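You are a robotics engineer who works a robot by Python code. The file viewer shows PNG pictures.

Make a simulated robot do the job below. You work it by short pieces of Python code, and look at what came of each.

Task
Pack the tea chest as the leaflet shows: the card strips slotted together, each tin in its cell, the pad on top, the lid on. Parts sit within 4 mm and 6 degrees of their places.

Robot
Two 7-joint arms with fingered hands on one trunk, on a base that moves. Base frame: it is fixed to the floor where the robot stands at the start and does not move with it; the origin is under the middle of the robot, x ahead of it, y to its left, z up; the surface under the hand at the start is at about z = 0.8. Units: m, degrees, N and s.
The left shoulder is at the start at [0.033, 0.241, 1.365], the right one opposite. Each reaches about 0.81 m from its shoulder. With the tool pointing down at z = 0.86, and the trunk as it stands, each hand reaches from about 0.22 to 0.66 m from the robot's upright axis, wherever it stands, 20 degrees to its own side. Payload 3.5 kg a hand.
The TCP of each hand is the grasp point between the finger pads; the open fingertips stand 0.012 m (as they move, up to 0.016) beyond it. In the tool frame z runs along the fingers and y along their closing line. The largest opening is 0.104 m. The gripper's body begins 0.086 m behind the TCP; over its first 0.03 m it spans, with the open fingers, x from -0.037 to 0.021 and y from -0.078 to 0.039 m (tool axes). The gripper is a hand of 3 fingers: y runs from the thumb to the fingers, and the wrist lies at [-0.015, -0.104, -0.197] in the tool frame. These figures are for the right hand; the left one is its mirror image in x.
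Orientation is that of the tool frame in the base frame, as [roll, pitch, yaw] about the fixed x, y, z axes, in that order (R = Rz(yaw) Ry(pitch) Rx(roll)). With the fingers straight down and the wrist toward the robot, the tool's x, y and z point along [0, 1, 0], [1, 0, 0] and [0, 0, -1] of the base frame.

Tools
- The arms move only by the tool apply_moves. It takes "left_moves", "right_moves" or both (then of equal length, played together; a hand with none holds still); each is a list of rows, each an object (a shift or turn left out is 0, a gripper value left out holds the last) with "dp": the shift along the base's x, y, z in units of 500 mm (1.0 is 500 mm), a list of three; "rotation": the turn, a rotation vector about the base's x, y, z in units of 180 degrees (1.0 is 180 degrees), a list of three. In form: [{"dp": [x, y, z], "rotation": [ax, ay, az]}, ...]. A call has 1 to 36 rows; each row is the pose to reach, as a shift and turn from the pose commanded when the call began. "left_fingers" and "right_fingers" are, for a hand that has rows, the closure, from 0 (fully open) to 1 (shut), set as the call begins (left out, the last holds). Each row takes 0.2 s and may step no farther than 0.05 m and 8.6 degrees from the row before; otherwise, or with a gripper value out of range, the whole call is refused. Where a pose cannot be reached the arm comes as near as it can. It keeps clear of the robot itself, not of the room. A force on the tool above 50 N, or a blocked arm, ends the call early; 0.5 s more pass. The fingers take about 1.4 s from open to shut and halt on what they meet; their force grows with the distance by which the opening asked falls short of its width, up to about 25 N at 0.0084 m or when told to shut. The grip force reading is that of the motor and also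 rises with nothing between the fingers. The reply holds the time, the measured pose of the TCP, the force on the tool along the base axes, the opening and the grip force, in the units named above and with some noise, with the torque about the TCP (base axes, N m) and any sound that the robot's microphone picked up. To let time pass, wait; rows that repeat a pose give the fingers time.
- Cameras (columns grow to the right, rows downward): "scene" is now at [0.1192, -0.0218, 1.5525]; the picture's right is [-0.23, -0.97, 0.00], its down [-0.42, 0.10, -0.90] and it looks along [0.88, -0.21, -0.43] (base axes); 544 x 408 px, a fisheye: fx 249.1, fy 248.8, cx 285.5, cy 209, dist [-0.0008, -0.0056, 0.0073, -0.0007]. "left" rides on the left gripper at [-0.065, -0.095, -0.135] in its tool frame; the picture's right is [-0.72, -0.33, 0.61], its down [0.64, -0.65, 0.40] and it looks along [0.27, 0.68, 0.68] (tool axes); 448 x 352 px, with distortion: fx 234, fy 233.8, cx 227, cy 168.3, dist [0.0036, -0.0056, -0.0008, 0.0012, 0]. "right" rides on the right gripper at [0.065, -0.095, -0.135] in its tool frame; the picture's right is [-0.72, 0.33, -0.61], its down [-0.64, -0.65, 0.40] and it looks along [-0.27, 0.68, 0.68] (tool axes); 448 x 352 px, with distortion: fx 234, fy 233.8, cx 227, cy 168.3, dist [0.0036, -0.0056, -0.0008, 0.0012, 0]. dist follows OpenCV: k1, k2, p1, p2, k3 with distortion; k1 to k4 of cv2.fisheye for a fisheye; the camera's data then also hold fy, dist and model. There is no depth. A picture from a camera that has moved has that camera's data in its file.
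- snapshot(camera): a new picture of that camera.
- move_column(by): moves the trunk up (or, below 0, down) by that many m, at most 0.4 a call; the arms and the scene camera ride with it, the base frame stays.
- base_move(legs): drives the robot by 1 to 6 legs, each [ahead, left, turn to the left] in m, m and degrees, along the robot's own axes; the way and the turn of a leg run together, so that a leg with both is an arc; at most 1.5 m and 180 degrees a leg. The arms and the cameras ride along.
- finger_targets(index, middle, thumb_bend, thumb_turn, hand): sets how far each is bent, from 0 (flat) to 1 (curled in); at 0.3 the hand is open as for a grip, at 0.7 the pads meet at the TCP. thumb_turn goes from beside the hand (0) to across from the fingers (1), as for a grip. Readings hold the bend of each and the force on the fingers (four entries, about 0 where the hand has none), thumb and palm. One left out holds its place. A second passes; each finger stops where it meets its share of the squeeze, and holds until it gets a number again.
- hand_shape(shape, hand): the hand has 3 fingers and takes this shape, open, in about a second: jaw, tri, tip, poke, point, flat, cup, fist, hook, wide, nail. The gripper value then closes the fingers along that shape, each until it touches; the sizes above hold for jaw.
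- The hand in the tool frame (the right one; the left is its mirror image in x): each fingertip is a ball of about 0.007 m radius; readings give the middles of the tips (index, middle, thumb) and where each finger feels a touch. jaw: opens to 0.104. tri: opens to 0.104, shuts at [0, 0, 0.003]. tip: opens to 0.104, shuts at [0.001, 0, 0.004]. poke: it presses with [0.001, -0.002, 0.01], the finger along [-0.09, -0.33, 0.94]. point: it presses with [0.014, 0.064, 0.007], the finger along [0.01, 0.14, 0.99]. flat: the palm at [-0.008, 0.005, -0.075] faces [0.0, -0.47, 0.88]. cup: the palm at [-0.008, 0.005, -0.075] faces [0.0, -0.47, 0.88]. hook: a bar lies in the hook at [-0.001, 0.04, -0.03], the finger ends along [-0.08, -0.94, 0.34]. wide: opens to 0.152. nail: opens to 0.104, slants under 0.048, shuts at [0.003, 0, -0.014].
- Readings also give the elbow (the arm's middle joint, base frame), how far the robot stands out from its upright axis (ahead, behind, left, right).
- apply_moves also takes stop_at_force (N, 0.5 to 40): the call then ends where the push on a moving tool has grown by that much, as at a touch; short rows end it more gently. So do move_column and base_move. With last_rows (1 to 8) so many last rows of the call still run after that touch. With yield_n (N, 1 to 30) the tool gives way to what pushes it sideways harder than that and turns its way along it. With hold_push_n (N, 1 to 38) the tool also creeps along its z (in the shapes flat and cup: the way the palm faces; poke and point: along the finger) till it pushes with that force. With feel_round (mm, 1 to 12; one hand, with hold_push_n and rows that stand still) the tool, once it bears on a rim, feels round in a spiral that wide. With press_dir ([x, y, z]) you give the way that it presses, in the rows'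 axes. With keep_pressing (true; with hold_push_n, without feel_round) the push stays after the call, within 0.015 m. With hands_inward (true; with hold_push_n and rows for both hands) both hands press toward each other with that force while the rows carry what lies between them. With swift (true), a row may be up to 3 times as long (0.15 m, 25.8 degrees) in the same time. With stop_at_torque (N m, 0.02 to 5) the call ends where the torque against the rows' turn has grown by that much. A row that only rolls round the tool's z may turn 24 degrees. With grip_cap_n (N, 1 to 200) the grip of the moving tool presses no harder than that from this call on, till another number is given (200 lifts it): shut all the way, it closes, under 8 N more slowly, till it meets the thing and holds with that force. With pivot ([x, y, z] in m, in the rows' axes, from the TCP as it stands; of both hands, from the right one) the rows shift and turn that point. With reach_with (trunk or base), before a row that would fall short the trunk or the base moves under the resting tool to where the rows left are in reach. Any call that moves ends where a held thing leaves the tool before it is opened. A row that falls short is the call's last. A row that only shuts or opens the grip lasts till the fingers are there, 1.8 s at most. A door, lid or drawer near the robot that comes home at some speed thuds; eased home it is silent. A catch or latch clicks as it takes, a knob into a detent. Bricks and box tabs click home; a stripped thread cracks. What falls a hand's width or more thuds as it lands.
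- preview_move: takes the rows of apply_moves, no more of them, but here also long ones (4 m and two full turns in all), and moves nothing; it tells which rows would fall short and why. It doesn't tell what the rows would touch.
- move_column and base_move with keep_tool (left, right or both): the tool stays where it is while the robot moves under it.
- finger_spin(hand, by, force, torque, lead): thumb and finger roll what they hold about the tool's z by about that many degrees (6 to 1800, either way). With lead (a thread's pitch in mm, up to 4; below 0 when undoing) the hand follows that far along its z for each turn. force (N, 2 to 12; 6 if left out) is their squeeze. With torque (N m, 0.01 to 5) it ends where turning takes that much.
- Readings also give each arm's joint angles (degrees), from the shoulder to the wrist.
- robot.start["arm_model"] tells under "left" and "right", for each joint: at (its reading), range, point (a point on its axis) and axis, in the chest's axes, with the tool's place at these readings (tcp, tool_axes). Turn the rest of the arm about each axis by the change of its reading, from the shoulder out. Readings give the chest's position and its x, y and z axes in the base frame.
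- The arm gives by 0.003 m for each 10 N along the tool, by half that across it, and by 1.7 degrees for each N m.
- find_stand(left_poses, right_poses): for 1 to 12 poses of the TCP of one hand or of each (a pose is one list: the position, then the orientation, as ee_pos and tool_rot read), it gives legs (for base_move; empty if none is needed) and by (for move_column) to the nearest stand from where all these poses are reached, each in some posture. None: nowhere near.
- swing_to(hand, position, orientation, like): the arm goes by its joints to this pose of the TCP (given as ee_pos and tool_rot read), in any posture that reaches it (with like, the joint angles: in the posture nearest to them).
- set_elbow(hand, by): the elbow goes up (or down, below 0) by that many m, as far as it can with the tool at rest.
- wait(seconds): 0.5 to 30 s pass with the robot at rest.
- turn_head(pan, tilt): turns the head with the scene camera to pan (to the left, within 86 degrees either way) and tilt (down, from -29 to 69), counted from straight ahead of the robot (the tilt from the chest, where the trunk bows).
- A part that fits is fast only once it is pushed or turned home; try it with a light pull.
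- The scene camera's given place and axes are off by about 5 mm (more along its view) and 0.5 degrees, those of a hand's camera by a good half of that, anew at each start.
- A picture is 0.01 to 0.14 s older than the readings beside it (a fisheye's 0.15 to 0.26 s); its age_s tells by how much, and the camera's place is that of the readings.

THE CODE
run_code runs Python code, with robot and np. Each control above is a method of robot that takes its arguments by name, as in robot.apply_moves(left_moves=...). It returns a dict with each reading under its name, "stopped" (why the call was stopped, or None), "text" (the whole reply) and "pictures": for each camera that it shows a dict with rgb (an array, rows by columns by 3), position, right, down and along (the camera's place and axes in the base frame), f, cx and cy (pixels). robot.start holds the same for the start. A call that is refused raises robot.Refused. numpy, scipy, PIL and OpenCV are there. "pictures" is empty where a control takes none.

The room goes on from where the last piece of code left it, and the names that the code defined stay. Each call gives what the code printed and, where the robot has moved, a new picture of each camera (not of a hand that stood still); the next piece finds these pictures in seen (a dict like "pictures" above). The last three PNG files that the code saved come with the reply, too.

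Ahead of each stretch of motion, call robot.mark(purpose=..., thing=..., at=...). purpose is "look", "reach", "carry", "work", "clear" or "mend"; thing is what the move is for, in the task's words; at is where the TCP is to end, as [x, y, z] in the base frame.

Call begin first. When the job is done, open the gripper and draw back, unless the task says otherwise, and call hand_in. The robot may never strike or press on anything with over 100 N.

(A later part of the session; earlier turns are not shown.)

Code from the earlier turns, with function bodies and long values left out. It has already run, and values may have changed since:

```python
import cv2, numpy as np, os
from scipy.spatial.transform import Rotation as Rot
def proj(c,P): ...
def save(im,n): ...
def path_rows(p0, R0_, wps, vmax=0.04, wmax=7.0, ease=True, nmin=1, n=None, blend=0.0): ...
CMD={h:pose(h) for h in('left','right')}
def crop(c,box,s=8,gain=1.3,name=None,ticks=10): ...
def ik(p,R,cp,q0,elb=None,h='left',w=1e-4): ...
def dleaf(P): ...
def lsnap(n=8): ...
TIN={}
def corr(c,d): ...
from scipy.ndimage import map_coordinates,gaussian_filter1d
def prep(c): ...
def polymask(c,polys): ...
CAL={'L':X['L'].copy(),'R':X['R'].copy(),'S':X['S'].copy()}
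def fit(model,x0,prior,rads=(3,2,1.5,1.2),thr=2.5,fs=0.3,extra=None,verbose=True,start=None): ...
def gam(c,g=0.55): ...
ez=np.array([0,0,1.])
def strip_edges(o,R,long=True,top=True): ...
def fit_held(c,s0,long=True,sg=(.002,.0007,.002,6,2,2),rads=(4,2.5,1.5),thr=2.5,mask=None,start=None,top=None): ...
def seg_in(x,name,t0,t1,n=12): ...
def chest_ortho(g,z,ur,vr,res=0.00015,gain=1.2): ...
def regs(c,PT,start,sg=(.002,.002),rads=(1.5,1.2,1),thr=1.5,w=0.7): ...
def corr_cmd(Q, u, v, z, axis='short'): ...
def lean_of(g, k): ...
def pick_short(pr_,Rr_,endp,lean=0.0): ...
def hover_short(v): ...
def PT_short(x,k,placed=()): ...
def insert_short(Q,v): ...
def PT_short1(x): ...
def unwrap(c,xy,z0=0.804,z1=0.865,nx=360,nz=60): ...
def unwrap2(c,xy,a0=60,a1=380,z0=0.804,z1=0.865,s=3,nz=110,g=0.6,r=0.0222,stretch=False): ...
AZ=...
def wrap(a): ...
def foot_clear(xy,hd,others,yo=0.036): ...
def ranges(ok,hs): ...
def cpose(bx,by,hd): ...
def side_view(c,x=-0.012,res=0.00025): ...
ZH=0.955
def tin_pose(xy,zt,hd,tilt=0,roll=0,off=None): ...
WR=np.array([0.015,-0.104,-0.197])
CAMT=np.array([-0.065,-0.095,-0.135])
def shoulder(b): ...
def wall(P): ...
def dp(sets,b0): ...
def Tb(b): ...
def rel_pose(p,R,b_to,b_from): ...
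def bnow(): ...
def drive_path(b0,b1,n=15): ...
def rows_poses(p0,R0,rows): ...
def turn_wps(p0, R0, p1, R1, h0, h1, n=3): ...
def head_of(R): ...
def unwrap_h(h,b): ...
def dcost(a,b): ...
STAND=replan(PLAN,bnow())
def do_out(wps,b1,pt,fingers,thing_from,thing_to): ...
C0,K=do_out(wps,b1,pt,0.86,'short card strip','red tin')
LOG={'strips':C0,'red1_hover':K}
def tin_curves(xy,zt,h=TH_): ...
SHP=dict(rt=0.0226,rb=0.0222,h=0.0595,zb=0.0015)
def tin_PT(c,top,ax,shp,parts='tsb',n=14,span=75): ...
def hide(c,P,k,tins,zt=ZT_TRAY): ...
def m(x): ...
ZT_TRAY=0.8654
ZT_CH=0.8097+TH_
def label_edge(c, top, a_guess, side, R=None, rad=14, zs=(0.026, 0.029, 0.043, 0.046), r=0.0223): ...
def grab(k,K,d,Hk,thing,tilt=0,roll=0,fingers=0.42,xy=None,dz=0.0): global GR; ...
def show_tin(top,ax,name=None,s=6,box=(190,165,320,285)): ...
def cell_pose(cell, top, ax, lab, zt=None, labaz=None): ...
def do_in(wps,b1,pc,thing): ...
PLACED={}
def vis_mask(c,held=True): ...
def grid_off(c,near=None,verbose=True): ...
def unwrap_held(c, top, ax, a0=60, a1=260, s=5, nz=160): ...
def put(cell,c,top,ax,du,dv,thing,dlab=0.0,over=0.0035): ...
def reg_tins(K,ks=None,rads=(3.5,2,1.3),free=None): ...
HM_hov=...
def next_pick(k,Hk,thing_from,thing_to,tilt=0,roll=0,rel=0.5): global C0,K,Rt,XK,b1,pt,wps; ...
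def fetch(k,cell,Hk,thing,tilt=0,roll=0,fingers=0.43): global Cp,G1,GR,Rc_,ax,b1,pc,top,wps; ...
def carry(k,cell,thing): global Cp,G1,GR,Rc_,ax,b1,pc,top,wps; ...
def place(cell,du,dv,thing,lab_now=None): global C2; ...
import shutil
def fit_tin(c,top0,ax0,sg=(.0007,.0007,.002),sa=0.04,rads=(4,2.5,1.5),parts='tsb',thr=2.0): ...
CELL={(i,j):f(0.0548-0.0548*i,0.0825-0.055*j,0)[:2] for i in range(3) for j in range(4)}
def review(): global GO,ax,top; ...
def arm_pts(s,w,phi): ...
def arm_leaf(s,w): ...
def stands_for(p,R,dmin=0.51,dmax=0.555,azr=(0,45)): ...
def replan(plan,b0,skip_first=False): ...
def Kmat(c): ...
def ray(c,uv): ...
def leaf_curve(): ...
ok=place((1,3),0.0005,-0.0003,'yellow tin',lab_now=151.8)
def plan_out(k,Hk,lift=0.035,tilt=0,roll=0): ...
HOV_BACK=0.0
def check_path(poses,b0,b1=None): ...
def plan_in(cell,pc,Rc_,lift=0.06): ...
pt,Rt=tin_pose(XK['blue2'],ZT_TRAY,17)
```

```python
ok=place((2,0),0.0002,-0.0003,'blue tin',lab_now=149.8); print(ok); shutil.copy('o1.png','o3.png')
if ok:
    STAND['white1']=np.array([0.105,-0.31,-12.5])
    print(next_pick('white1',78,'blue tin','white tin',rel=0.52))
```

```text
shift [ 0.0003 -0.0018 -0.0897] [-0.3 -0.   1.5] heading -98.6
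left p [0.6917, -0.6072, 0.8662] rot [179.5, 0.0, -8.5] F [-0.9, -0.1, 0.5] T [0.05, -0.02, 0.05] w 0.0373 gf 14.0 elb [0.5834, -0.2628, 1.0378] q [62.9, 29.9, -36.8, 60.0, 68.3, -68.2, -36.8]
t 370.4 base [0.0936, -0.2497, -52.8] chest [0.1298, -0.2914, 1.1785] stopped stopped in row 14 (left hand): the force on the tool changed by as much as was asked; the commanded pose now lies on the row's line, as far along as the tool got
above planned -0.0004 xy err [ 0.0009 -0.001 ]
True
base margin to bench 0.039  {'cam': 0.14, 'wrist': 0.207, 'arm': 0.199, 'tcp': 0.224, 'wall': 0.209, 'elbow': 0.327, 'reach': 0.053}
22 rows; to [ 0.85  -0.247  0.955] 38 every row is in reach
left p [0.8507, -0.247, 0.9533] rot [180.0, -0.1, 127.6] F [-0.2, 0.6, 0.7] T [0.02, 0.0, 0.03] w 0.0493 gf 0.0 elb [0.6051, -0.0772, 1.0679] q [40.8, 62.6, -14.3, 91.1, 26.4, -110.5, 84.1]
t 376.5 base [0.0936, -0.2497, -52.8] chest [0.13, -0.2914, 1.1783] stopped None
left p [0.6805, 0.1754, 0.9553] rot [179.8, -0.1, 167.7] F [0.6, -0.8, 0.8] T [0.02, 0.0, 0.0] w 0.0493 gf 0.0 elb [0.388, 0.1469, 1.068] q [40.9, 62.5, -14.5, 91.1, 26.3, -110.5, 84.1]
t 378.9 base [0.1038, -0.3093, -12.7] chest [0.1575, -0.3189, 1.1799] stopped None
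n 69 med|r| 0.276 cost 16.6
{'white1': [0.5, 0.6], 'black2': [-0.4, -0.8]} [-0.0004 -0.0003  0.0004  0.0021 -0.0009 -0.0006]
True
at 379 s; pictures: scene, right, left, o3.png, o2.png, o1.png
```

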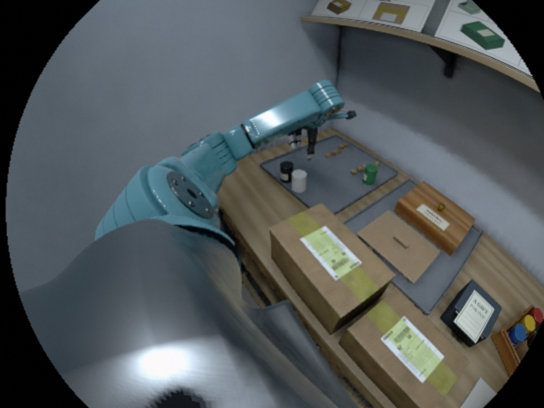

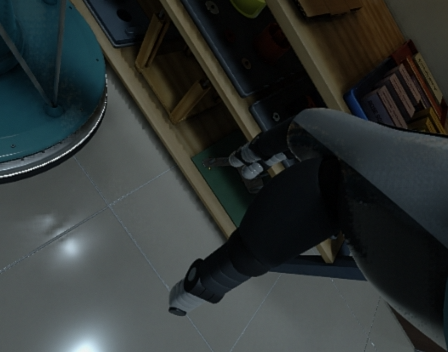

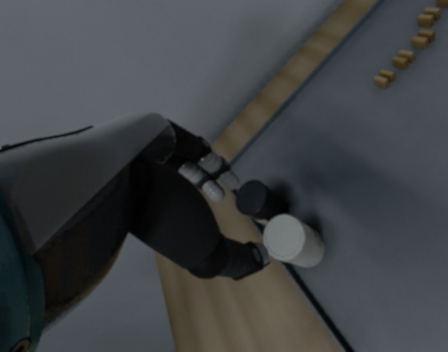

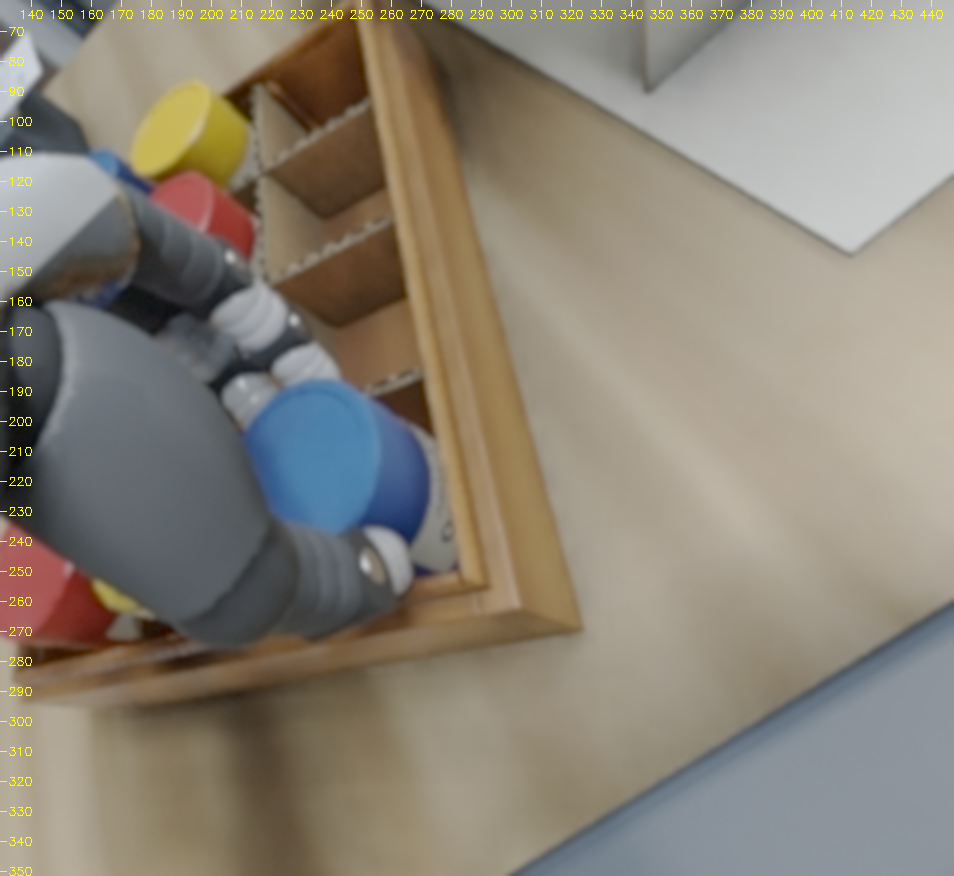

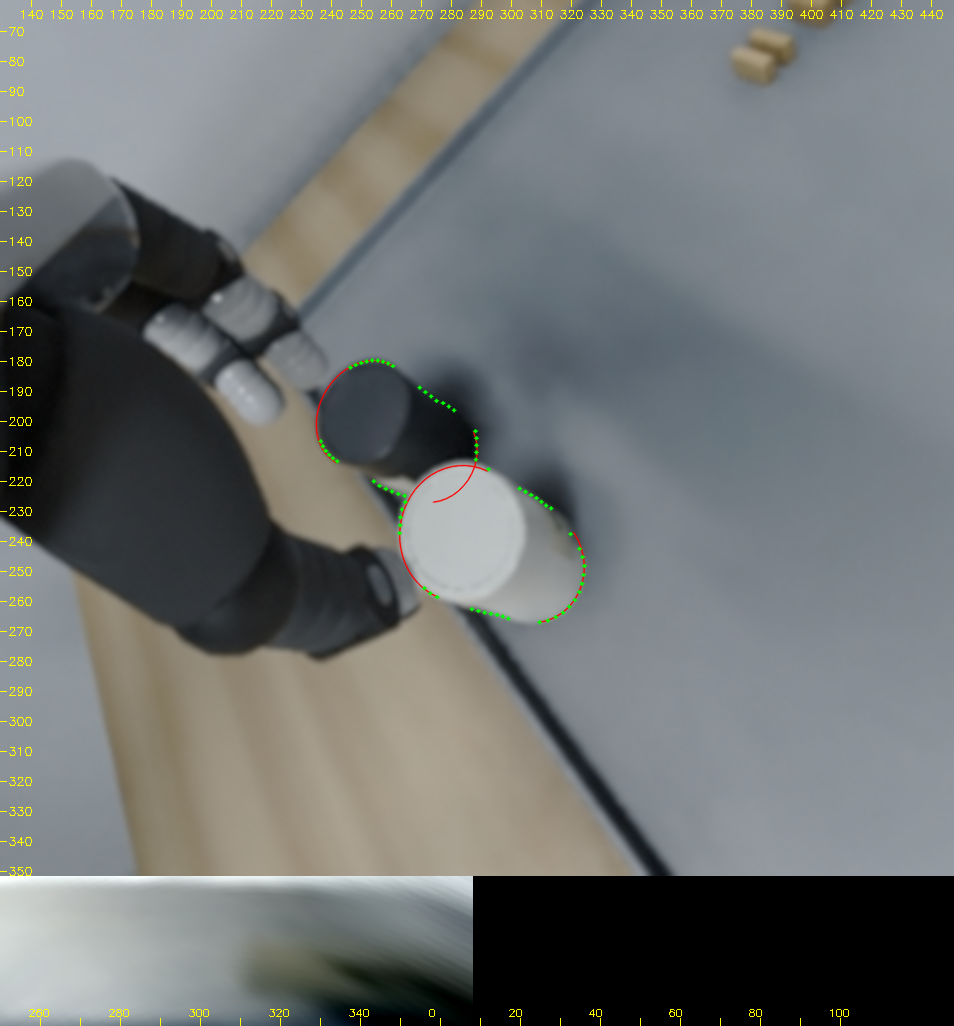

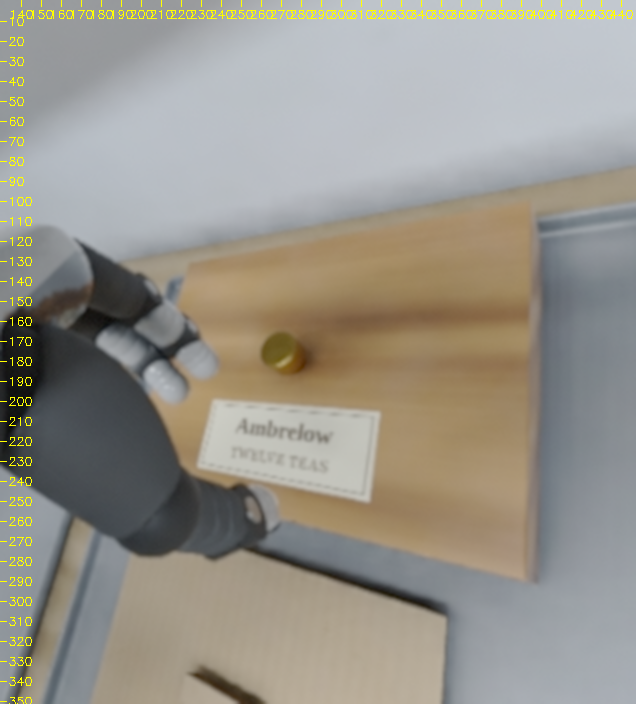

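```python
K2=prep(lsnap(30)); K2.update({k:K[k] for k in('position','right','down','along')})
cK=corr(K2,CAL['L']+XK['d']); c_=polymask(gam(cK,0.7),HM_hov)
def m(x): return [(c_,*tin_PT(c_,np.r_[x['xy'],ZT_TRAY],ez,dict(SHP,rt=SHP['rt']+x['dr'],rb=SHP['rb']+x['dr'])),0.6)]
Y,sd,E,rr=fit(m,dict(xy=XK['white1'].copy(),dr=0.0004),dict(xy=.002,dr=.0005),rads=(2,1.3),thr=2); print(Y,XK['white1'])
u=unwrap2(cK,Y['xy'],a0=220,a1=380,s=6,nz=200,stretch=True,r=0.0223,z1=ZT_TRAY)
cw=corr(LOG['white2_hover'],CAL['L']+np.array([0.0018,0.0008,0.0011,0.0021,-0.0005,-0.0007])); u2=unwrap2(cw,TIN['white2'],a0=180,a1=340,s=6,nz=200,stretch=True,r=0.0223,z1=ZT_TRAY)
save(np.vstack([u,u2,np.pad(crop(gam(K2),(255,205,335,275),12,1.3),((0,0),(0,0),(0,0)))]),'o1.png')
az=np.arange(280,345,2.); ar=np.radians(az)
for c,xy,off in((cK,Y['xy'],0),(cw,TIN['white2'],-94)):
    B=0
    for dz in(0.028,0.031,0.042,0.045):
        q=proj(c,np.c_[xy[0]+.0223*np.cos(ar+np.radians(off)),xy[1]+.0223*np.sin(ar+np.radians(off)),np.full(len(az),ZT_TRAY-dz)]); B=B+np.stack([map_coordinates(c['flt'][:,:,k],[q[:,1],q[:,0]],order=3) for k in range(3)],1)
    print(dict(zip((az+off).astype(int).tolist(),((B[:,0]-B[:,2])/B.sum(1)*300).round(1).tolist())))
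```

```text
n 48 med|r| 0.189 cost 9.2
{'xy': array([0.6788, 0.1824]), 'dr': np.float64(0.0005820333725087989)} [0.6783 0.1819]
{280: -2.299999952316284, 282: -2.5, 284: -2.700000047683716, 286: -2.799999952316284, 288: -2.9000000953674316, 290: -3.0, 292: -3.0999999046325684, 294: -3.299999952316284, 296: -3.5, 298: -3.5999999046325684, 300: -3.5999999046325684, 302: -3.4000000953674316, 304: -3.0999999046325684, 306: -2.299999952316284, 308: -1.0, 310: 0.699999988079071, 312: 2.299999952316284, 314: 3.5, 316: 4.199999809265137, 318: 4.5, 320: 4.400000095367432, 322: 4.400000095367432, 324: 4.300000190734863, 326: 4.0, 328: 3.700000047683716, 330: 3.200000047683716, 332: 2.5999999046325684, 334: 1.7000000476837158, 336: 0.699999988079071, 338: -0.0, 340: -0.800000011920929, 342: -1.399999976158142, 344: -1.899999976158142}
{186: -10.199999809265137, 188: -9.899999618530273, 190: -9.199999809265137, 192: -8.5, 194: -7.699999809265137, 196: -7.0, 198: -6.199999809265137, 200: -5.400000095367432, 202: -4.5, 204: -3.9000000953674316, 206: -3.200000047683716, 208: -2.5999999046325684, 210: -1.899999976158142, 212: -1.100000023841858, 214: -0.4000000059604645, 216: 0.4000000059604645, 218: 1.100000023841858, 220: 1.7000000476837158, 222: 2.0999999046325684, 224: 2.5, 226: 2.799999952316284, 228: 2.9000000953674316, 230: 3.0, 232: 3.0, 234: 2.9000000953674316, 236: 2.5, 238: 2.5, 240: 2.5, 242: 2.700000047683716, 244: 2.700000047683716, 246: 2.4000000953674316, 248: 2.5999999046325684, 250: 2.5999999046325684}
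at 379 s; pictures: o1.png
```

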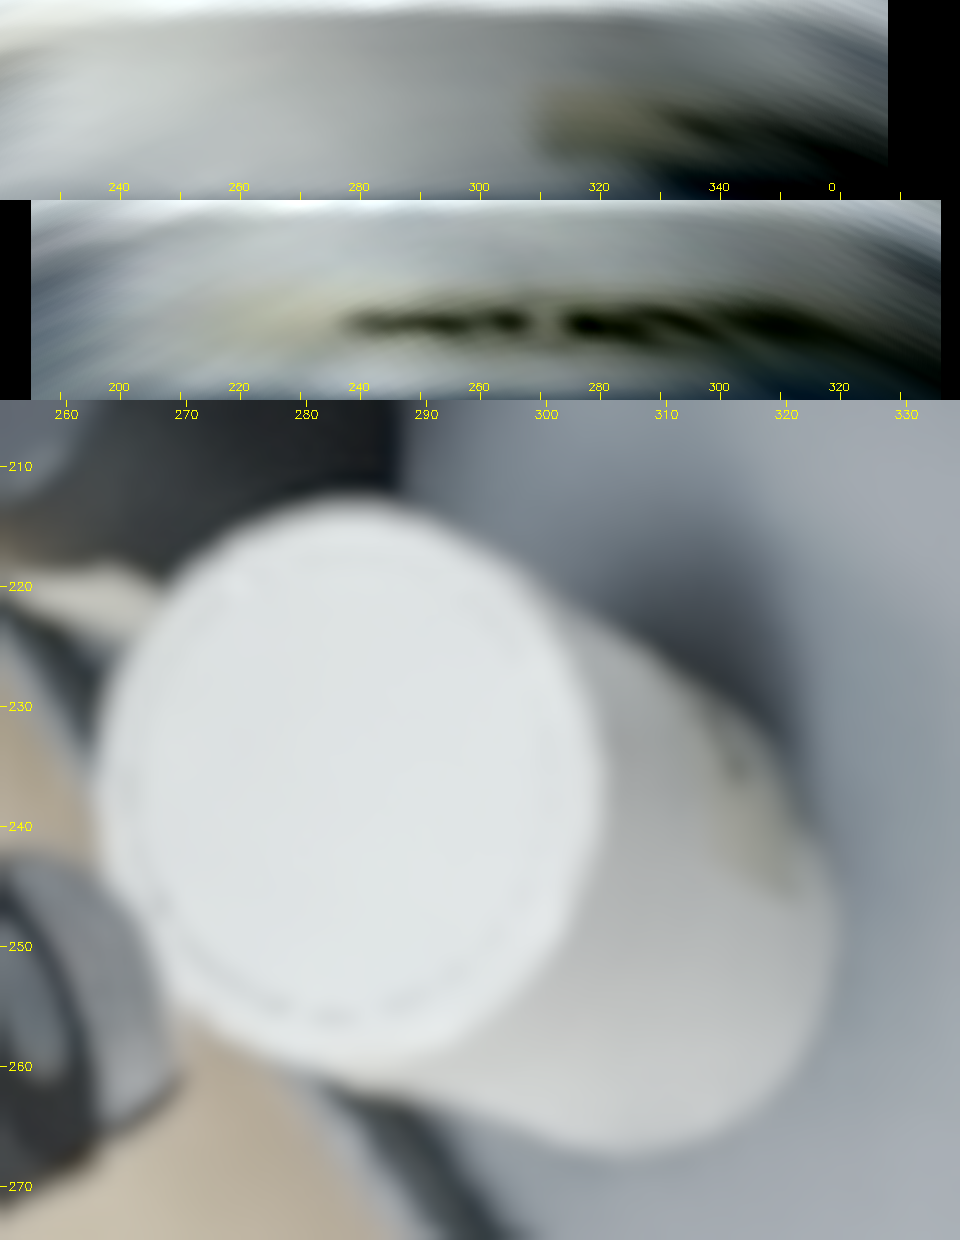

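```python
AZ['white1']=13.7; XK['white1']=Y['xy'].copy()
STAND[(2,1)]=np.array([0.105,-0.325,-72.5])
pt,Rt=tin_pose(XK['white1'],ZT_TRAY,48.5); pc,Rc_=tin_pose(CELL[(2,1)],ZT_CH,-174)
b0=bnow(); b1=STAND[(2,1)]; ph=pc.copy(); ph[2]=ZH; pr,Rr=rel_pose(ph,Rc_,b1,b0)
w_=[(pt,Rt),(pt+ez*0.07,Rt)]+turn_wps(pt+ez*0.07,Rt,pr,Rr,unwrap_h(48.5,b0),unwrap_h(head_of(Rr),b0))+[rel_pose(pc,Rc_,b1,b0)]
rows=path_rows(*CMD['left'],w_,vmax=0.049,wmax=8.5,ease=False); print(len(rows),pr.round(3),head_of(Rr))
print(robot.preview_move(left_moves=rows)['text'][:400]); check_path([(pr,Rr)],b0,b1); check_path([(pc,Rc_)],b1)
print(foot_clear(XK['white1'],48.5,[XK['black2']],0.034),foot_clear(CELL[(2,1)],-174,[CELL[c] for c in PLACED],0.031))
```

```text
26 [0.669 0.013 0.955] -114.19999999999999
left hand would fall short: row 23, 24, 25, 26 (row 23: joint 3, 7 at its end (1 is at the shoulder); short by 0.003 m and 98.0 degrees; another posture of the arm reaches the last pose; with reach_with the robot looks for a place from which the rows are in reach)
left fingertips at the last pose, as now bent (base frame): [[0.651, -0.013, 0.86], [0.667, -0.02, 0.86], [0.684, 0.043, 0.861]]
base margin to bench 0.036  {'cam': 0.23, 'wrist': 0.266, 'arm': 0.144, 'tcp': 0.183, 'wall': 0.199, 'elbow': 0.357, 'reach': 0.049}
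{'cam': 0.239, 'wrist': 0.252, 'arm': 0.138, 'tcp': 0.225, 'wall': 0.252, 'elbow': 0.816, 'reach': 0.037}
0.0017217063698074693 0.00329393431475836
at 379 s; pictures: scene
```

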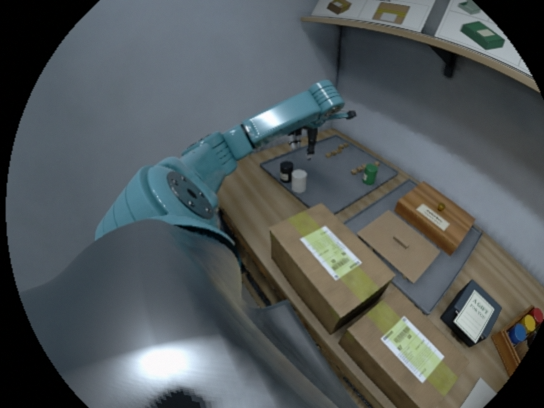

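```python
def try_stand(b1,zh=ZH,Hp=-174,tilt=0):
    pt,Rt=tin_pose(XK['white1'],ZT_TRAY,48.5,tilt); pc,Rc_=tin_pose(CELL[(2,1)],ZT_CH,Hp,tilt); ph=pc.copy(); ph[2]=zh; pr,Rr=rel_pose(ph,Rc_,b1,b0)
    w_=[(pt,Rt),(pt+ez*0.07,Rt)]+turn_wps(pt+ez*0.07,Rt,pr,Rr,unwrap_h(48.5,b0),unwrap_h(head_of(Rr),b0))+[rel_pose(pc,Rc_,b1,b0)]
    rows=path_rows(*CMD['left'],w_,vmax=0.04,wmax=7.5,ease=False); s=shoulder(b1); w=pc+Rc_.apply(WR)
    print(b1,zh,tilt,'d',np.linalg.norm(w-s).round(3),'az',wrap(np.degrees(np.arctan2(*(w-s)[1::-1]))-b1[2]).round(),pr.round(2),round(head_of(Rr)),'leaf',round(arm_leaf(s,w),3),len(rows),robot.preview_move(left_moves=rows)['text'].split('\n')[0][:130])
for b1 in((0.105,-0.38,-60),(0.10,-0.43,-52.5),(0.10,-0.48,-42.5),(0.10,-0.45,-60),(0.10,-0.41,-55)):
    try_stand(b1)
try_stand((0.10,-0.41,-55),0.945); try_stand((0.105,-0.38,-55),0.955,tilt=-4)
```

```text
(0.105, -0.38, -60) 0.955 0 d 0.55 az 22.0 [ 0.69 -0.08  0.96] -127 leaf 0.133 32 left hand would fall short: row 27, 28, 29, 30, 31, 32 (row 27: joint 3, 7 at its end (1 is at the shoulder); short by 0.004 m and
(0.1, -0.43, -52.5) 0.955 0 d 0.551 az 17.0 [ 0.68 -0.12  0.96] -134 leaf 0.123 33 left hand would fall short: row 27, 28, 29, 30, 31, 32, 33 (row 27: joint 3, 7 at its end (1 is at the shoulder); short by 0.004 m
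(0.1, -0.48, -42.5) 0.955 0 d 0.56 az 9.0 [ 0.68 -0.18  0.96] -144 leaf 0.107 34 left hand would fall short: row 27, 28, 29, 30, 31, 32, 33, 34 (row 27: joint 3, 7 at its end (1 is at the shoulder); short by 0.0
(0.1, -0.45, -60) 0.955 0 d 0.515 az 28.0 [ 0.64 -0.03  0.96] -127 leaf 0.13 32 left hand would fall short: row 27, 28, 29, 30, 31, 32 (row 27: joint 2, 7 at its end (1 is at the shoulder); short by 0.004 m and
(0.1, -0.41, -55) 0.955 0 d 0.554 az 18.0 [ 0.69 -0.11  0.96] -132 leaf 0.125 32 left hand would fall short: row 26, 27, 28, 29, 30, 31, 32 (row 26: joint 3, 7 at its end (1 is at the shoulder); short by 0.005 m
(0.1, -0.41, -55) 0.945 0 d 0.554 az 18.0 [ 0.69 -0.11  0.95] -132 leaf 0.125 32 left hand would fall short: row 27, 28, 29, 30, 31, 32 (row 27: joint 3, 7 at its end (1 is at the shoulder); short by 0.004 m and
(0.105, -0.38, -55) 0.955 -4 d 0.557 az 14.0 [ 0.7  -0.13  0.96] -132 leaf 0.124 32 left hand would fall short: row 26, 27, 28, 29, 30, 31, 32 (row 26: joint 3, 7 at its end (1 is at the shoulder); short by 0.004 m
at 379 s; pictures: scene
```

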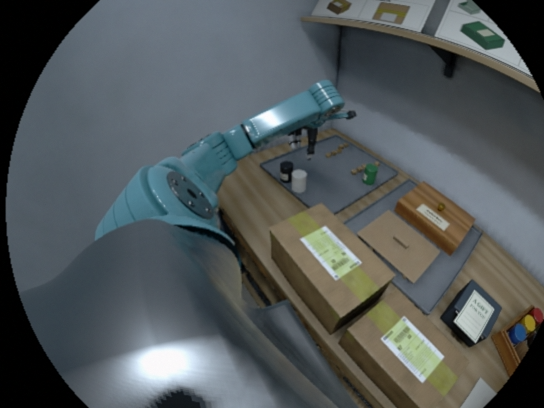

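```python
def try2(b1,Hk,Hp,zh=ZH,tilt=0,roll=0,order=0,k='white1',cell=(2,1)):
    pt,Rt=tin_pose(XK[k],ZT_TRAY,Hk,tilt,roll); pc,Rc_=tin_pose(CELL[cell],ZT_CH,Hp,tilt,roll); ph=pc.copy(); ph[2]=zh; pr,Rr=rel_pose(ph,Rc_,b1,b0)
    w_=[(pt,Rt),(pt+ez*0.07,Rt)]+turn_wps(pt+ez*0.07,Rt,pr,Rr,unwrap_h(Hk,b0),unwrap_h(head_of(Rr),b0))+[rel_pose(pc,Rc_,b1,b0)]
    rows=path_rows(*CMD['left'],w_,vmax=0.045,wmax=8.3,ease=False); s=shoulder(b1); w=pc+Rc_.apply(WR)
    t=robot.preview_move(left_moves=rows[:36])['text'].split('\n')[0]
    print(b1,Hk,Hp,zh,tilt,roll,'d',np.linalg.norm(w-s).round(3),'az',wrap(np.degrees(np.arctan2(*(w-s)[1::-1]))-b1[2]).round(),len(rows),t[:40],t[t.find('(row'):][:40])
for Hp in(-160,-165,-170):
    try2((0.105,-0.38,-60),48.5,Hp)
try2((0.105,-0.325,-72.5),48.5,-174,tilt=-5); try2((0.11,-0.28,-80),48.5,-174,tilt=-5); try2((0.11,-0.3,-72.5),48.5,-174,tilt=-8)
try2((0.105,-0.325,-72.5),48.5,-174,zh=0.93); try2((0.11,-0.28,-72.5),48.5,-174,roll=6);try2((0.11,-0.34,-72.5),48.5,-174,roll=-6)
try2((0.1,-0.3,-55),138,-84); try2((0.1,-0.3,-55),138,-84,tilt=-5)
b1=(0.105,-0.325,-72.5); pc,Rc_=tin_pose(CELL[(2,1)],ZT_CH,-174)
for z in(0,0.09):
  for el in(1.05,1.1,1.15,1.2):
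    q,e1,e2,pts=ik(pc+ez*z,Rc_,cpose(*b1),np.array([70,45,-35,50,92,-105,-100.]),elb=el); print(z,q.round(),round(e1,4),round(e2,1),pts[3].round(3))
```

```text
(0.105, -0.38, -60) 48.5 -160 0.955 0 0 d 0.533 az 24.0 27 left hand would fall short: row 24, 25,  (row 24: joint 3, 7 at its end (1 is at 
(0.105, -0.38, -60) 48.5 -165 0.955 0 0 d 0.54 az 23.0 28 left hand would fall short: row 25, 26,  (row 25: joint 3, 7 at its end (1 is at 
(0.105, -0.38, -60) 48.5 -170 0.955 0 0 d 0.546 az 22.0 28 left hand would fall short: row 24, 25,  (row 24: joint 3, 7 at its end (1 is at 
(0.105, -0.325, -72.5) 48.5 -174 0.955 -5 0 d 0.532 az 32.0 27 left hand would fall short: row 24, 25,  (row 24: joint 3, 7 at its end (1 is at 
(0.11, -0.28, -80) 48.5 -174 0.955 -5 0 d 0.538 az 39.0 26 left hand would fall short: row 24, 25,  (row 24: joint 2, 7 at its end (1 is at 
(0.11, -0.3, -72.5) 48.5 -174 0.955 -8 0 d 0.537 az 29.0 27 left hand would fall short: row 24, 25,  (row 24: joint 3, 7 at its end (1 is at 
(0.105, -0.325, -72.5) 48.5 -174 0.93 0 0 d 0.546 az 34.0 27 left hand would fall short: row 25, 26,  (row 25: joint 3, 7 at its end (1 is at 
(0.11, -0.28, -72.5) 48.5 -174 0.955 0 6 d 0.556 az 31.0 27 left hand would fall short: row 24, 25,  (row 24: joint 3, 7 at its end (1 is at 
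(0.11, -0.34, -72.5) 48.5 -174 0.955 0 -6 d 0.547 az 33.0 27 left hand would fall short: row 24, 25,  (row 24: joint 2, 7 at its end (1 is at 
(0.1, -0.3, -55) 138 -84 0.955 0 0 d 0.481 az 10.0 33 every row is in reach h
(0.1, -0.3, -55) 138 -84 0.955 -5 0 d 0.492 az 9.0 33 every row is in reach h
0 [  56.   47.  -23.   52.   83. -110. -107.] 0.0 0.0 [ 0.611 -0.428  1.052]
0 [  69.   56.  -59.   52.  109.  -97. -108.] 0.0 0.0 [ 0.633 -0.416  1.096]
0 [  88.   58.  -98.   52.  131.  -87. -114.] 0.0 0.0 [ 0.64  -0.422  1.14 ]
0 [ 106.   53. -137.   52.  156.  -80. -124.] 0.0 0.0 [ 0.634 -0.444  1.181]
0.09 [  66.   52.  -30.   58.   93. -115.  -97.] 0.0 0.0 [ 0.629 -0.423  1.093]
0.09 [  68.   54.  -35.   58.   97. -113.  -97.] 0.0 0.0 [ 0.632 -0.42   1.1  ]
0.09 [  84.   61.  -70.   58.  116. -101. -101.] 0.0 0.0 [ 0.645 -0.407  1.145]
0.09 [ 106.   61. -108.   58.  135.  -92. -107.] 0.0 0.0 [ 0.646 -0.409  1.189]
at 379 s; pictures: scene
```

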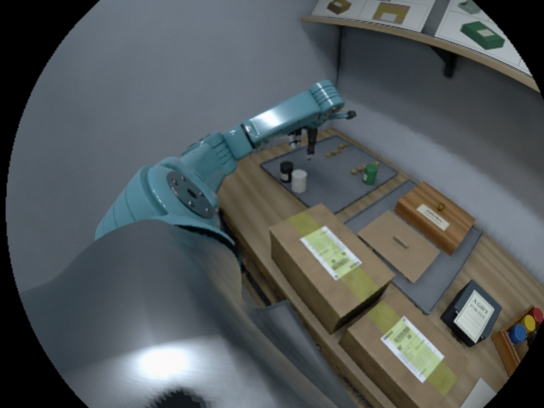

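```python
def turn_wps(p0,R0,p1,R1,h0,h1,n=6):
    D=Rot.from_euler('z',h1-h0,degrees=True); res=(D.inv()*R1*R0.inv()).as_rotvec(); out=[]; a=WR*PIV
    w0=p0+R0.apply(a); w1=p1+R1.apply(a)
    for t in np.linspace(0,1,n+1)[1:]:
        R=Rot.from_euler('z',(h1-h0)*t,degrees=True)*Rot.from_rotvec(res*t)*R0; out.append((w0+(w1-w0)*t-R.apply(a),R))
    return out
for PIV in(0.6,1.0):
    for b1 in((0.105,-0.325,-72.5),(0.105,-0.38,-60),(0.10,-0.43,-52.5)): try2(b1,48.5,-174)
```

```text
(0.105, -0.325, -72.5) 48.5 -174 0.955 0 0 d 0.546 az 34.0 27 left hand would fall short: row 24, 25,  (row 24: joint 3, 7 at its end (1 is at 
(0.105, -0.38, -60) 48.5 -174 0.955 0 0 d 0.55 az 22.0 29 left hand would fall short: row 24, 25,  (row 24: joint 3, 7 at its end (1 is at 
(0.1, -0.43, -52.5) 48.5 -174 0.955 0 0 d 0.551 az 17.0 30 left hand would fall short: row 24, 25,  (row 24: joint 3, 7 at its end (1 is at 
(0.105, -0.325, -72.5) 48.5 -174 0.955 0 0 d 0.546 az 34.0 27 left hand would fall short: row 24, 25,  (row 24: joint 3, 7 at its end (1 is at 
(0.105, -0.38, -60) 48.5 -174 0.955 0 0 d 0.55 az 22.0 29 left hand would fall short: row 24, 25,  (row 24: joint 3, 7 at its end (1 is at 
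(0.1, -0.43, -52.5) 48.5 -174 0.955 0 0 d 0.551 az 17.0 30 left hand would fall short: row 24, 25,  (row 24: joint 3, 7 at its end (1 is at
at 379 s; pictures: scene
```

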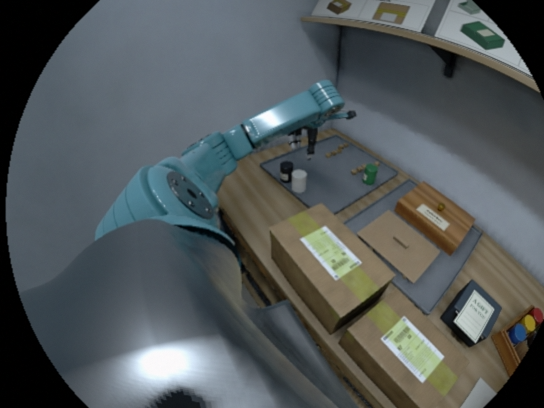

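```python
def unwrap_rows(rows):
    prev=np.zeros(3)
    for r_ in rows:
        v=np.array(r_['rotation']); n=np.linalg.norm(v)
        if n>1e-6:
            alt=v*(1-2/n)
            if np.linalg.norm(alt-prev)<np.linalg.norm(v-prev): v=alt
        r_['rotation']=v.tolist(); prev=v
    return rows
_pr=path_rows
def path_rows(*a,**k): return unwrap_rows(_pr(*a,**k))
for PIV in(0.0,0.6):
    for b1 in((0.105,-0.325,-72.5),(0.105,-0.38,-60),(0.10,-0.43,-52.5)): try2(b1,48.5,-174)
```

```text
(0.105, -0.325, -72.5) 48.5 -174 0.955 0 0 d 0.546 az 34.0 27 every row is in reach h
(0.105, -0.38, -60) 48.5 -174 0.955 0 0 d 0.55 az 22.0 29 every row is in reach h
(0.1, -0.43, -52.5) 48.5 -174 0.955 0 0 d 0.551 az 17.0 30 every row is in reach h
(0.105, -0.325, -72.5) 48.5 -174 0.955 0 0 d 0.546 az 34.0 27 every row is in reach h
(0.105, -0.38, -60) 48.5 -174 0.955 0 0 d 0.55 az 22.0 29 every row is in reach h
(0.1, -0.43, -52.5) 48.5 -174 0.955 0 0 d 0.551 az 17.0 30 every row is in reach h
at 379 s; pictures: scene
```

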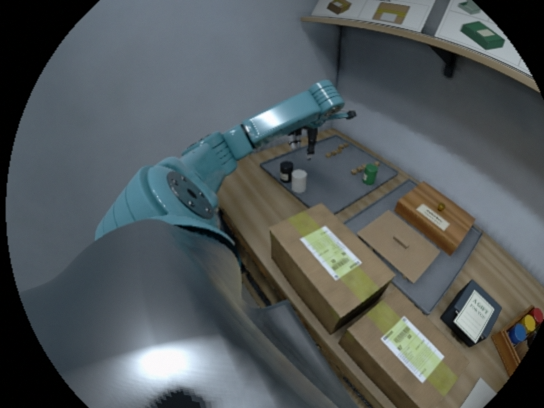

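```python
PIV=0.6; STAND[(2,1)]=np.array([0.103,-0.35,-67.5])
print(fetch('white1',(2,1),48.5,'white tin',fingers=0.46))
```

```text
foot clearance 0.002 shift [-0.0007  0.0048 -0.0934] -29.1
left p [0.6809, 0.1816, 0.8605] rot [-180.0, -0.2, 138.4] F [-0.4, 0.7, 0.3] T [0.0, 0.0, -0.02] w 0.0555 gf 0.0 elb [0.3254, 0.172, 1.0626] q [13.3, 68.1, -5.5, 93.7, 33.7, -77.0, 70.2]
t 381.2 base [0.1038, -0.3094, -12.7] chest [0.1576, -0.3189, 1.1799] stopped None
0.0395 [[-0.0059, 0.0254, 0.0044], [0.0109, 0.0257, 0.0027], [0.0003, -0.028, 0.0027]] [9.2, 4.3, 0.0, 0.1, 13.1, 0.0] [0.0, 1.1, -0.2]
place heading -173.9
base margin to bench 0.034  {'cam': 0.23, 'wrist': 0.266, 'arm': 0.142, 'tcp': 0.183, 'wall': 0.205, 'elbow': 0.312, 'reach': 0.048}
{'cam': 0.229, 'wrist': 0.252, 'arm': 0.136, 'tcp': 0.196, 'wall': 0.252, 'elbow': 0.819, 'reach': 0.037}
28 rows; to [ 0.676 -0.022  0.955] -119 room to the cartons 0.092 every row is in reach
left p [0.6761, -0.0214, 0.9548] rot [-180.0, 0.0, -29.2] F [0.8, -0.2, -0.3] T [0.02, -0.02, 0.01] w 0.0384 gf 13.9 elb [0.4646, 0.0845, 1.1064] q [72.6, 51.4, -43.6, 58.5, 100.2, -111.1, -97.9]
t 388.6 base [0.1038, -0.3094, -12.7] chest [0.1575, -0.3207, 1.1804] stopped None
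[8.5, 4.9, 0.0, 0.0, 12.9, 0.0] 0.0384
left p [0.6607, -0.6595, 0.9527] rot [180.0, -0.1, -84.6] F [0.5, -0.1, -0.7] T [-0.04, 0.01, 0.01] w 0.0373 gf 14.2 elb [0.6301, -0.4278, 1.1038] q [72.6, 51.3, -43.6, 58.4, 100.1, -111.0, -97.8]
t 391.6 base [0.1017, -0.3486, -68.1] chest [0.1216, -0.3983, 1.1805] stopped None
tin top [ 0.0027 -0.0009 -0.0052] dr 0.0006 tilt [1.1 1.3] sd [0.5 0.7] bottom [ 0.0015 -0.0023  0.0562] n 36 rms 0.24
u []
v []
grid [None, None]
True
at 392 s; pictures: scene, right, left, o1.png
```

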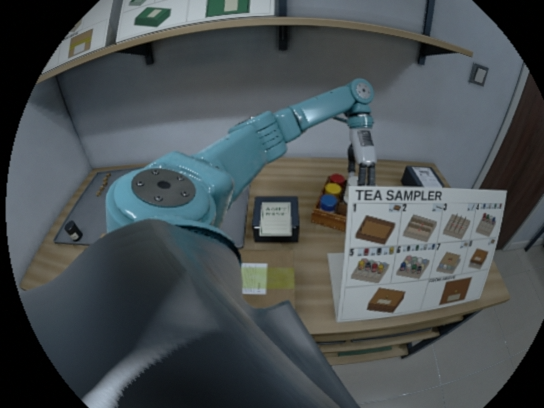

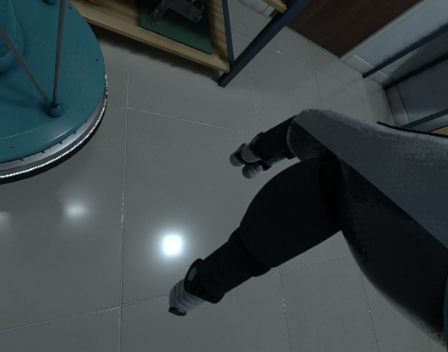

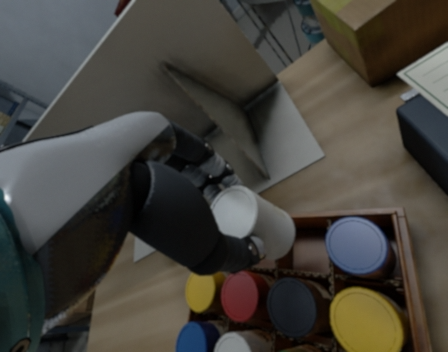

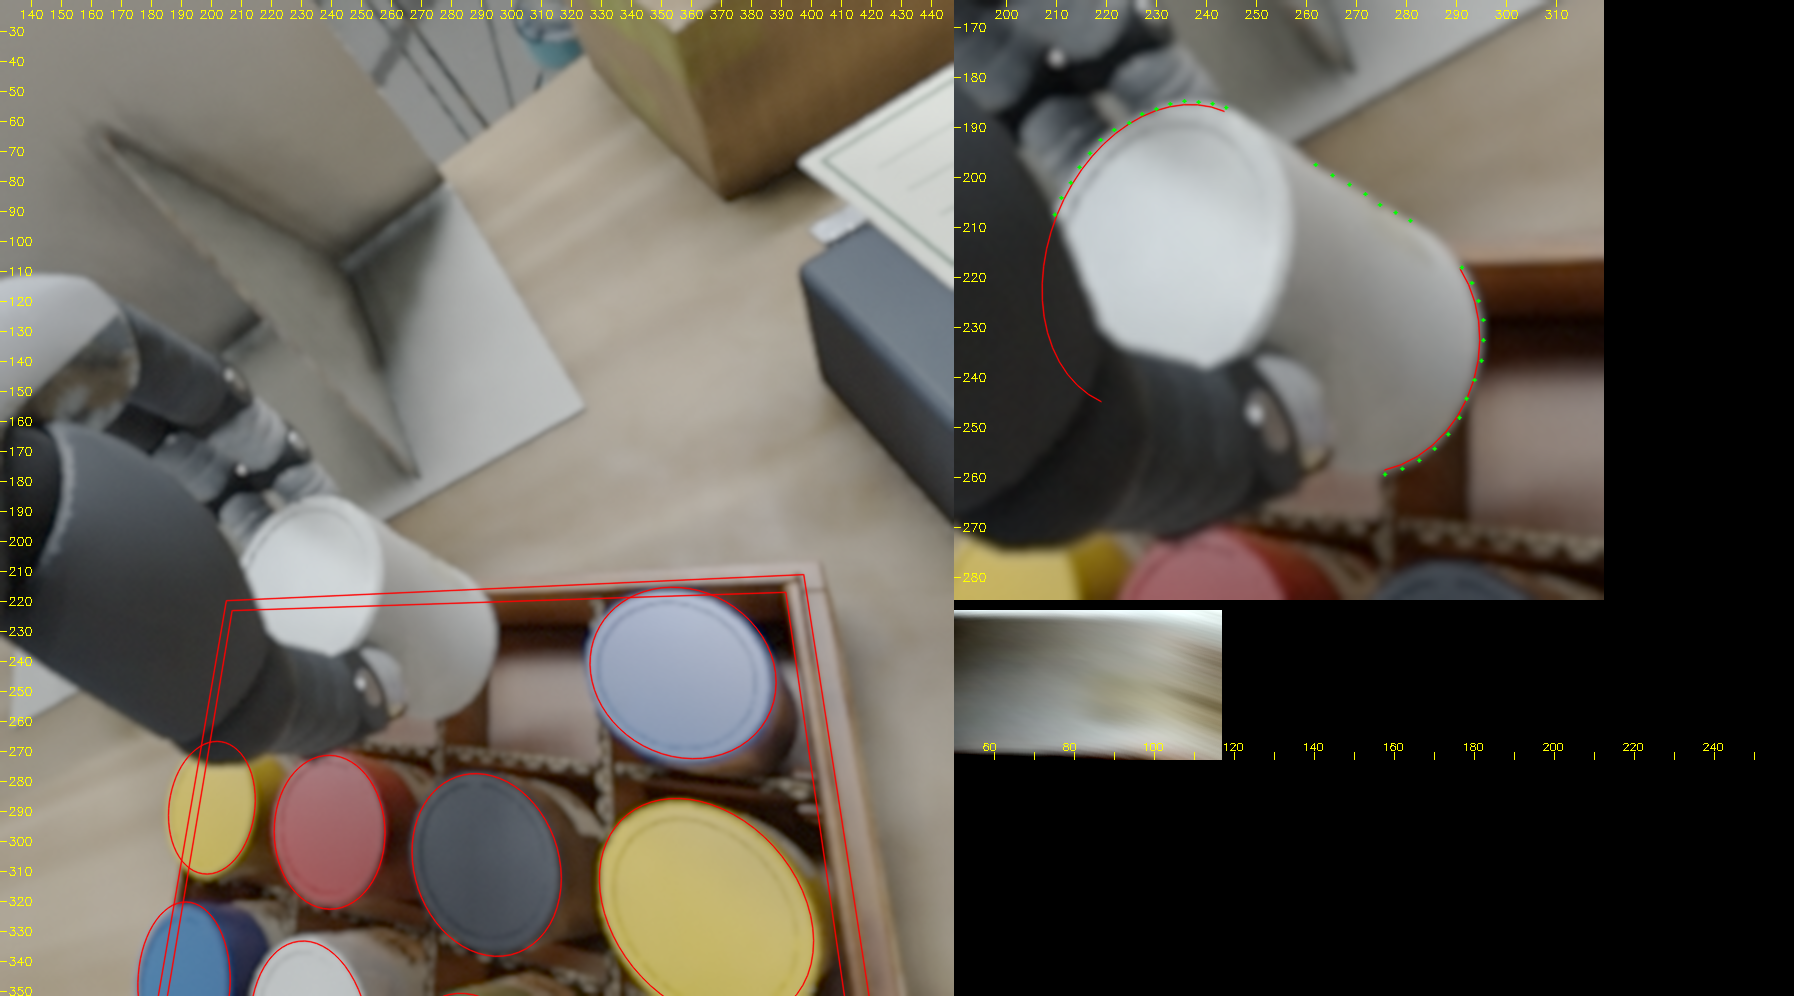

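```python
ok=place((2,1),0.0002,-0.0003,'white tin',lab_now=150); print(ok)
for tilt in(0,-3):
    pt,Rt=tin_pose(TIN['green1'],ZT_TRAY,-115.5,tilt); w=pt+Rt.apply(WR)
    for b in((0.148,0.07,-62),(0.146,0.05,-55),(0.15,0.10,-68)):
        s=shoulder(b); q,e1,e2,pts=ik(pt,Rt,cpose(*b),np.array([55,65,-20,30,90,-95,-90.]),elb=1.08)
        print(tilt,b,'margin',round(0.17+0.085*b[1]-b[0],3),'d',np.linalg.norm(w-s).round(4),q.round(),round(e1,4),pts[3].round(3))
```

```text
shift [ 0.0053  0.0053 -0.0876] [-0.8  0.7  1.4] heading -173.4
left p [0.6676, -0.6527, 0.8658] rot [179.4, -0.6, -83.4] F [0.0, 0.4, 0.1] T [0.01, -0.02, 0.02] w 0.0377 gf 14.3 elb [0.6225, -0.4189, 1.0798] q [65.5, 50.6, -48.5, 52.5, 101.0, -100.9, -107.5]
t 396.3 base [0.1017, -0.3487, -68.1] chest [0.1208, -0.3984, 1.1802] stopped stopped in row 14 (left hand): the force on the tool changed by as much as was asked; the commanded pose now lies on the row's line, as far along as the tool got
above planned 0.0007 xy err [0.0016 0.0015]
True
0 (0.148, 0.07, -62) margin 0.028 d 0.573 [  38.   66.    1.   32.   87.  -97. -103.] 0.0 [0.678 0.171 1.084]
0 (0.146, 0.05, -55) margin 0.028 d 0.5823 [  64.   56.   -9.   17.   71.  -99. -110.] 0.0002 [0.678 0.143 1.103]
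0 (0.15, 0.1, -68) margin 0.029 d 0.5673 [  18.   69.   16.   38.   94.  -95. -100.] 0.0 [0.68  0.188 1.081]
-3 (0.148, 0.07, -62) margin 0.028 d 0.5674 [ 34.  67.   1.  38.  89. -95. -99.] 0.0 [0.676 0.18  1.082]
-3 (0.146, 0.05, -55) margin 0.028 d 0.5768 [  56.   58.   -7.   28.   74.  -98. -104.] 0.0 [0.673 0.157 1.088]
-3 (0.15, 0.1, -68) margin 0.029 d 0.5617 [ 14.  69.  17.  42.  93. -93. -96.] 0.0 [0.678 0.194 1.081]
at 396 s; pictures: scene, left, o1.png
```

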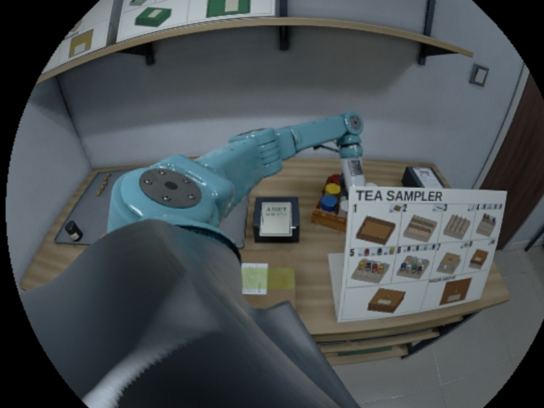

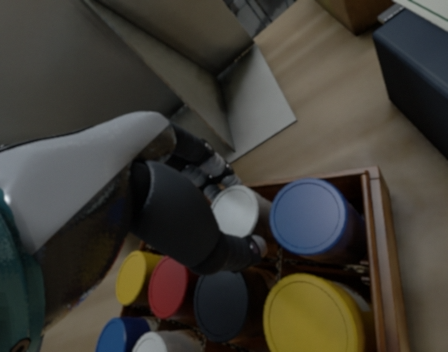

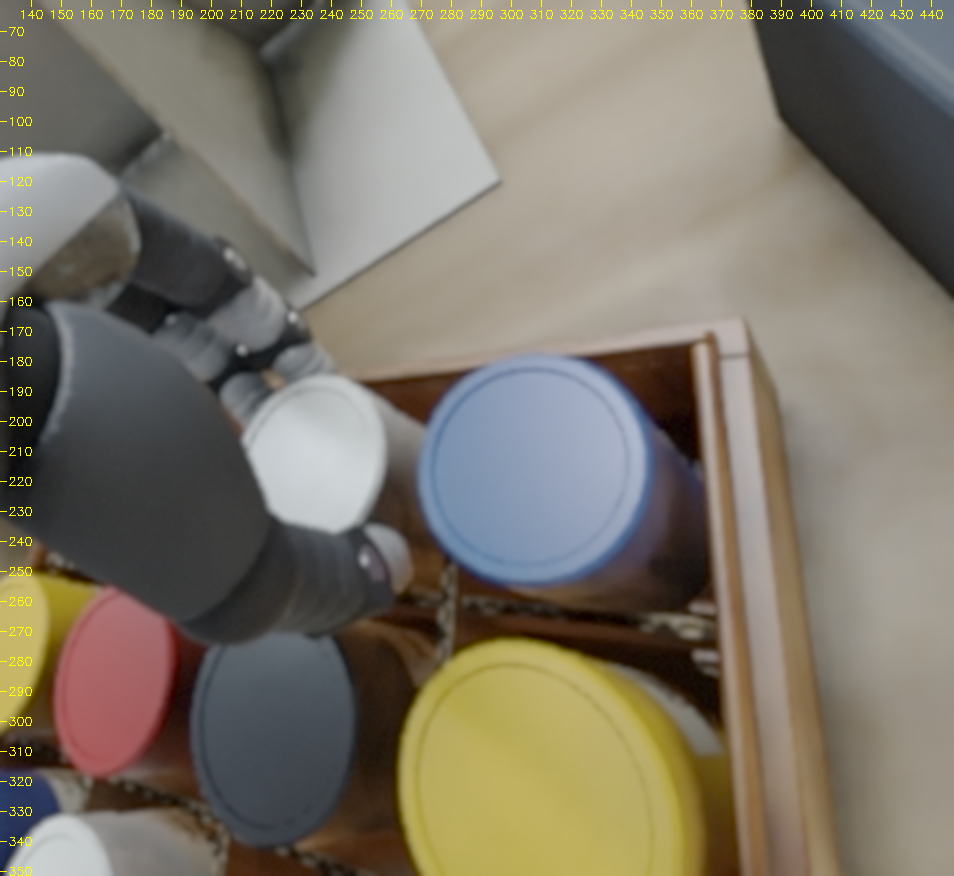

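```python
STAND['green1']=np.array([0.15,0.09,-64.]); TILT_G=-3
S=stands_for(*tin_pose(CELL[(2,2)],ZT_CH,-84,TILT_G),dmin=0.47,dmax=0.545,azr=(10,45)); b2=S[np.argmin(dcost(STAND['green1'],S))]; print(b2); STAND[(2,2)]=b2[:3]
b0=bnow(); p,R=CMD['left']; b1=STAND['green1']
pt,Rt=tin_pose(TIN['green1'],ZT_TRAY,-115.8,TILT_G); pc,Rc_=tin_pose(CELL[(2,2)],ZT_CH,-84,TILT_G)
up=lambda p,z:np.r_[p[:2],z]
w_=[(p+ez*0.045,R),rel_pose(up(pt,0.94),Rt,b1,b0),rel_pose(pt,Rt,b1,b0),rel_pose(pt+ez*0.07,Rt,b1,b0),rel_pose(up(pc,0.955),Rc_,b2,b0),rel_pose(pc,Rc_,b2,b0)]
rows=path_rows(p,R,w_,vmax=0.045,wmax=8.3,ease=False); print(len(rows),[ (w[0].round(2),round(head_of(w[1]))) for w in w_]); print(robot.preview_move(left_moves=rows[:36])['text'][:300])
check_path([(pc+ez*z,Rc_) for z in(0,.03,.06,.09)],b2)
```

```text
[  0.1124  -0.09   -90.       0.544   33.2776]
20 [(array([ 0.67, -0.65,  0.91]), -173), (array([ 0.84, -0.44,  0.94]), -120), (array([ 0.84, -0.44,  0.86]), -120), (array([ 0.84, -0.44,  0.93]), -120), (array([ 0.82, -0.72,  0.96]), -62), (array([ 0.82, -0.72,  0.87]), -62)]
every row is in reach
left fingertips at the last pose, as now bent (base frame): [[0.826, -0.744, 0.861], [0.843, -0.737, 0.86], [0.808, -0.694, 0.864]]
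Traceback (most recent call last):
  File "code154", line 8, in <module>
    check_path([(pc+ez*z,Rc_) for z in(0,.03,.06,.09)],b2)
    ~~~~~~~~~~^^^^^^^^^^^^^^^^^^^^^^^^^^^^^^^^^^^^^^^^^^^^
  File "code144", line 8, in check_path
    w=p+R.apply(WR); cam=p+R.apply(CAMT); s=shoulder(b); H=np.array([w,cam,p])
                                            ~~~~~~~~^^^
  File "code108", line 6, in shoulder
    cp=cpose(*b); return cp[0]+cp[1]@np.array([0.02,0.2405,0])
TypeError: cpose() takes 3 positional arguments but 5 were given
at 396 s; pictures: scene
```

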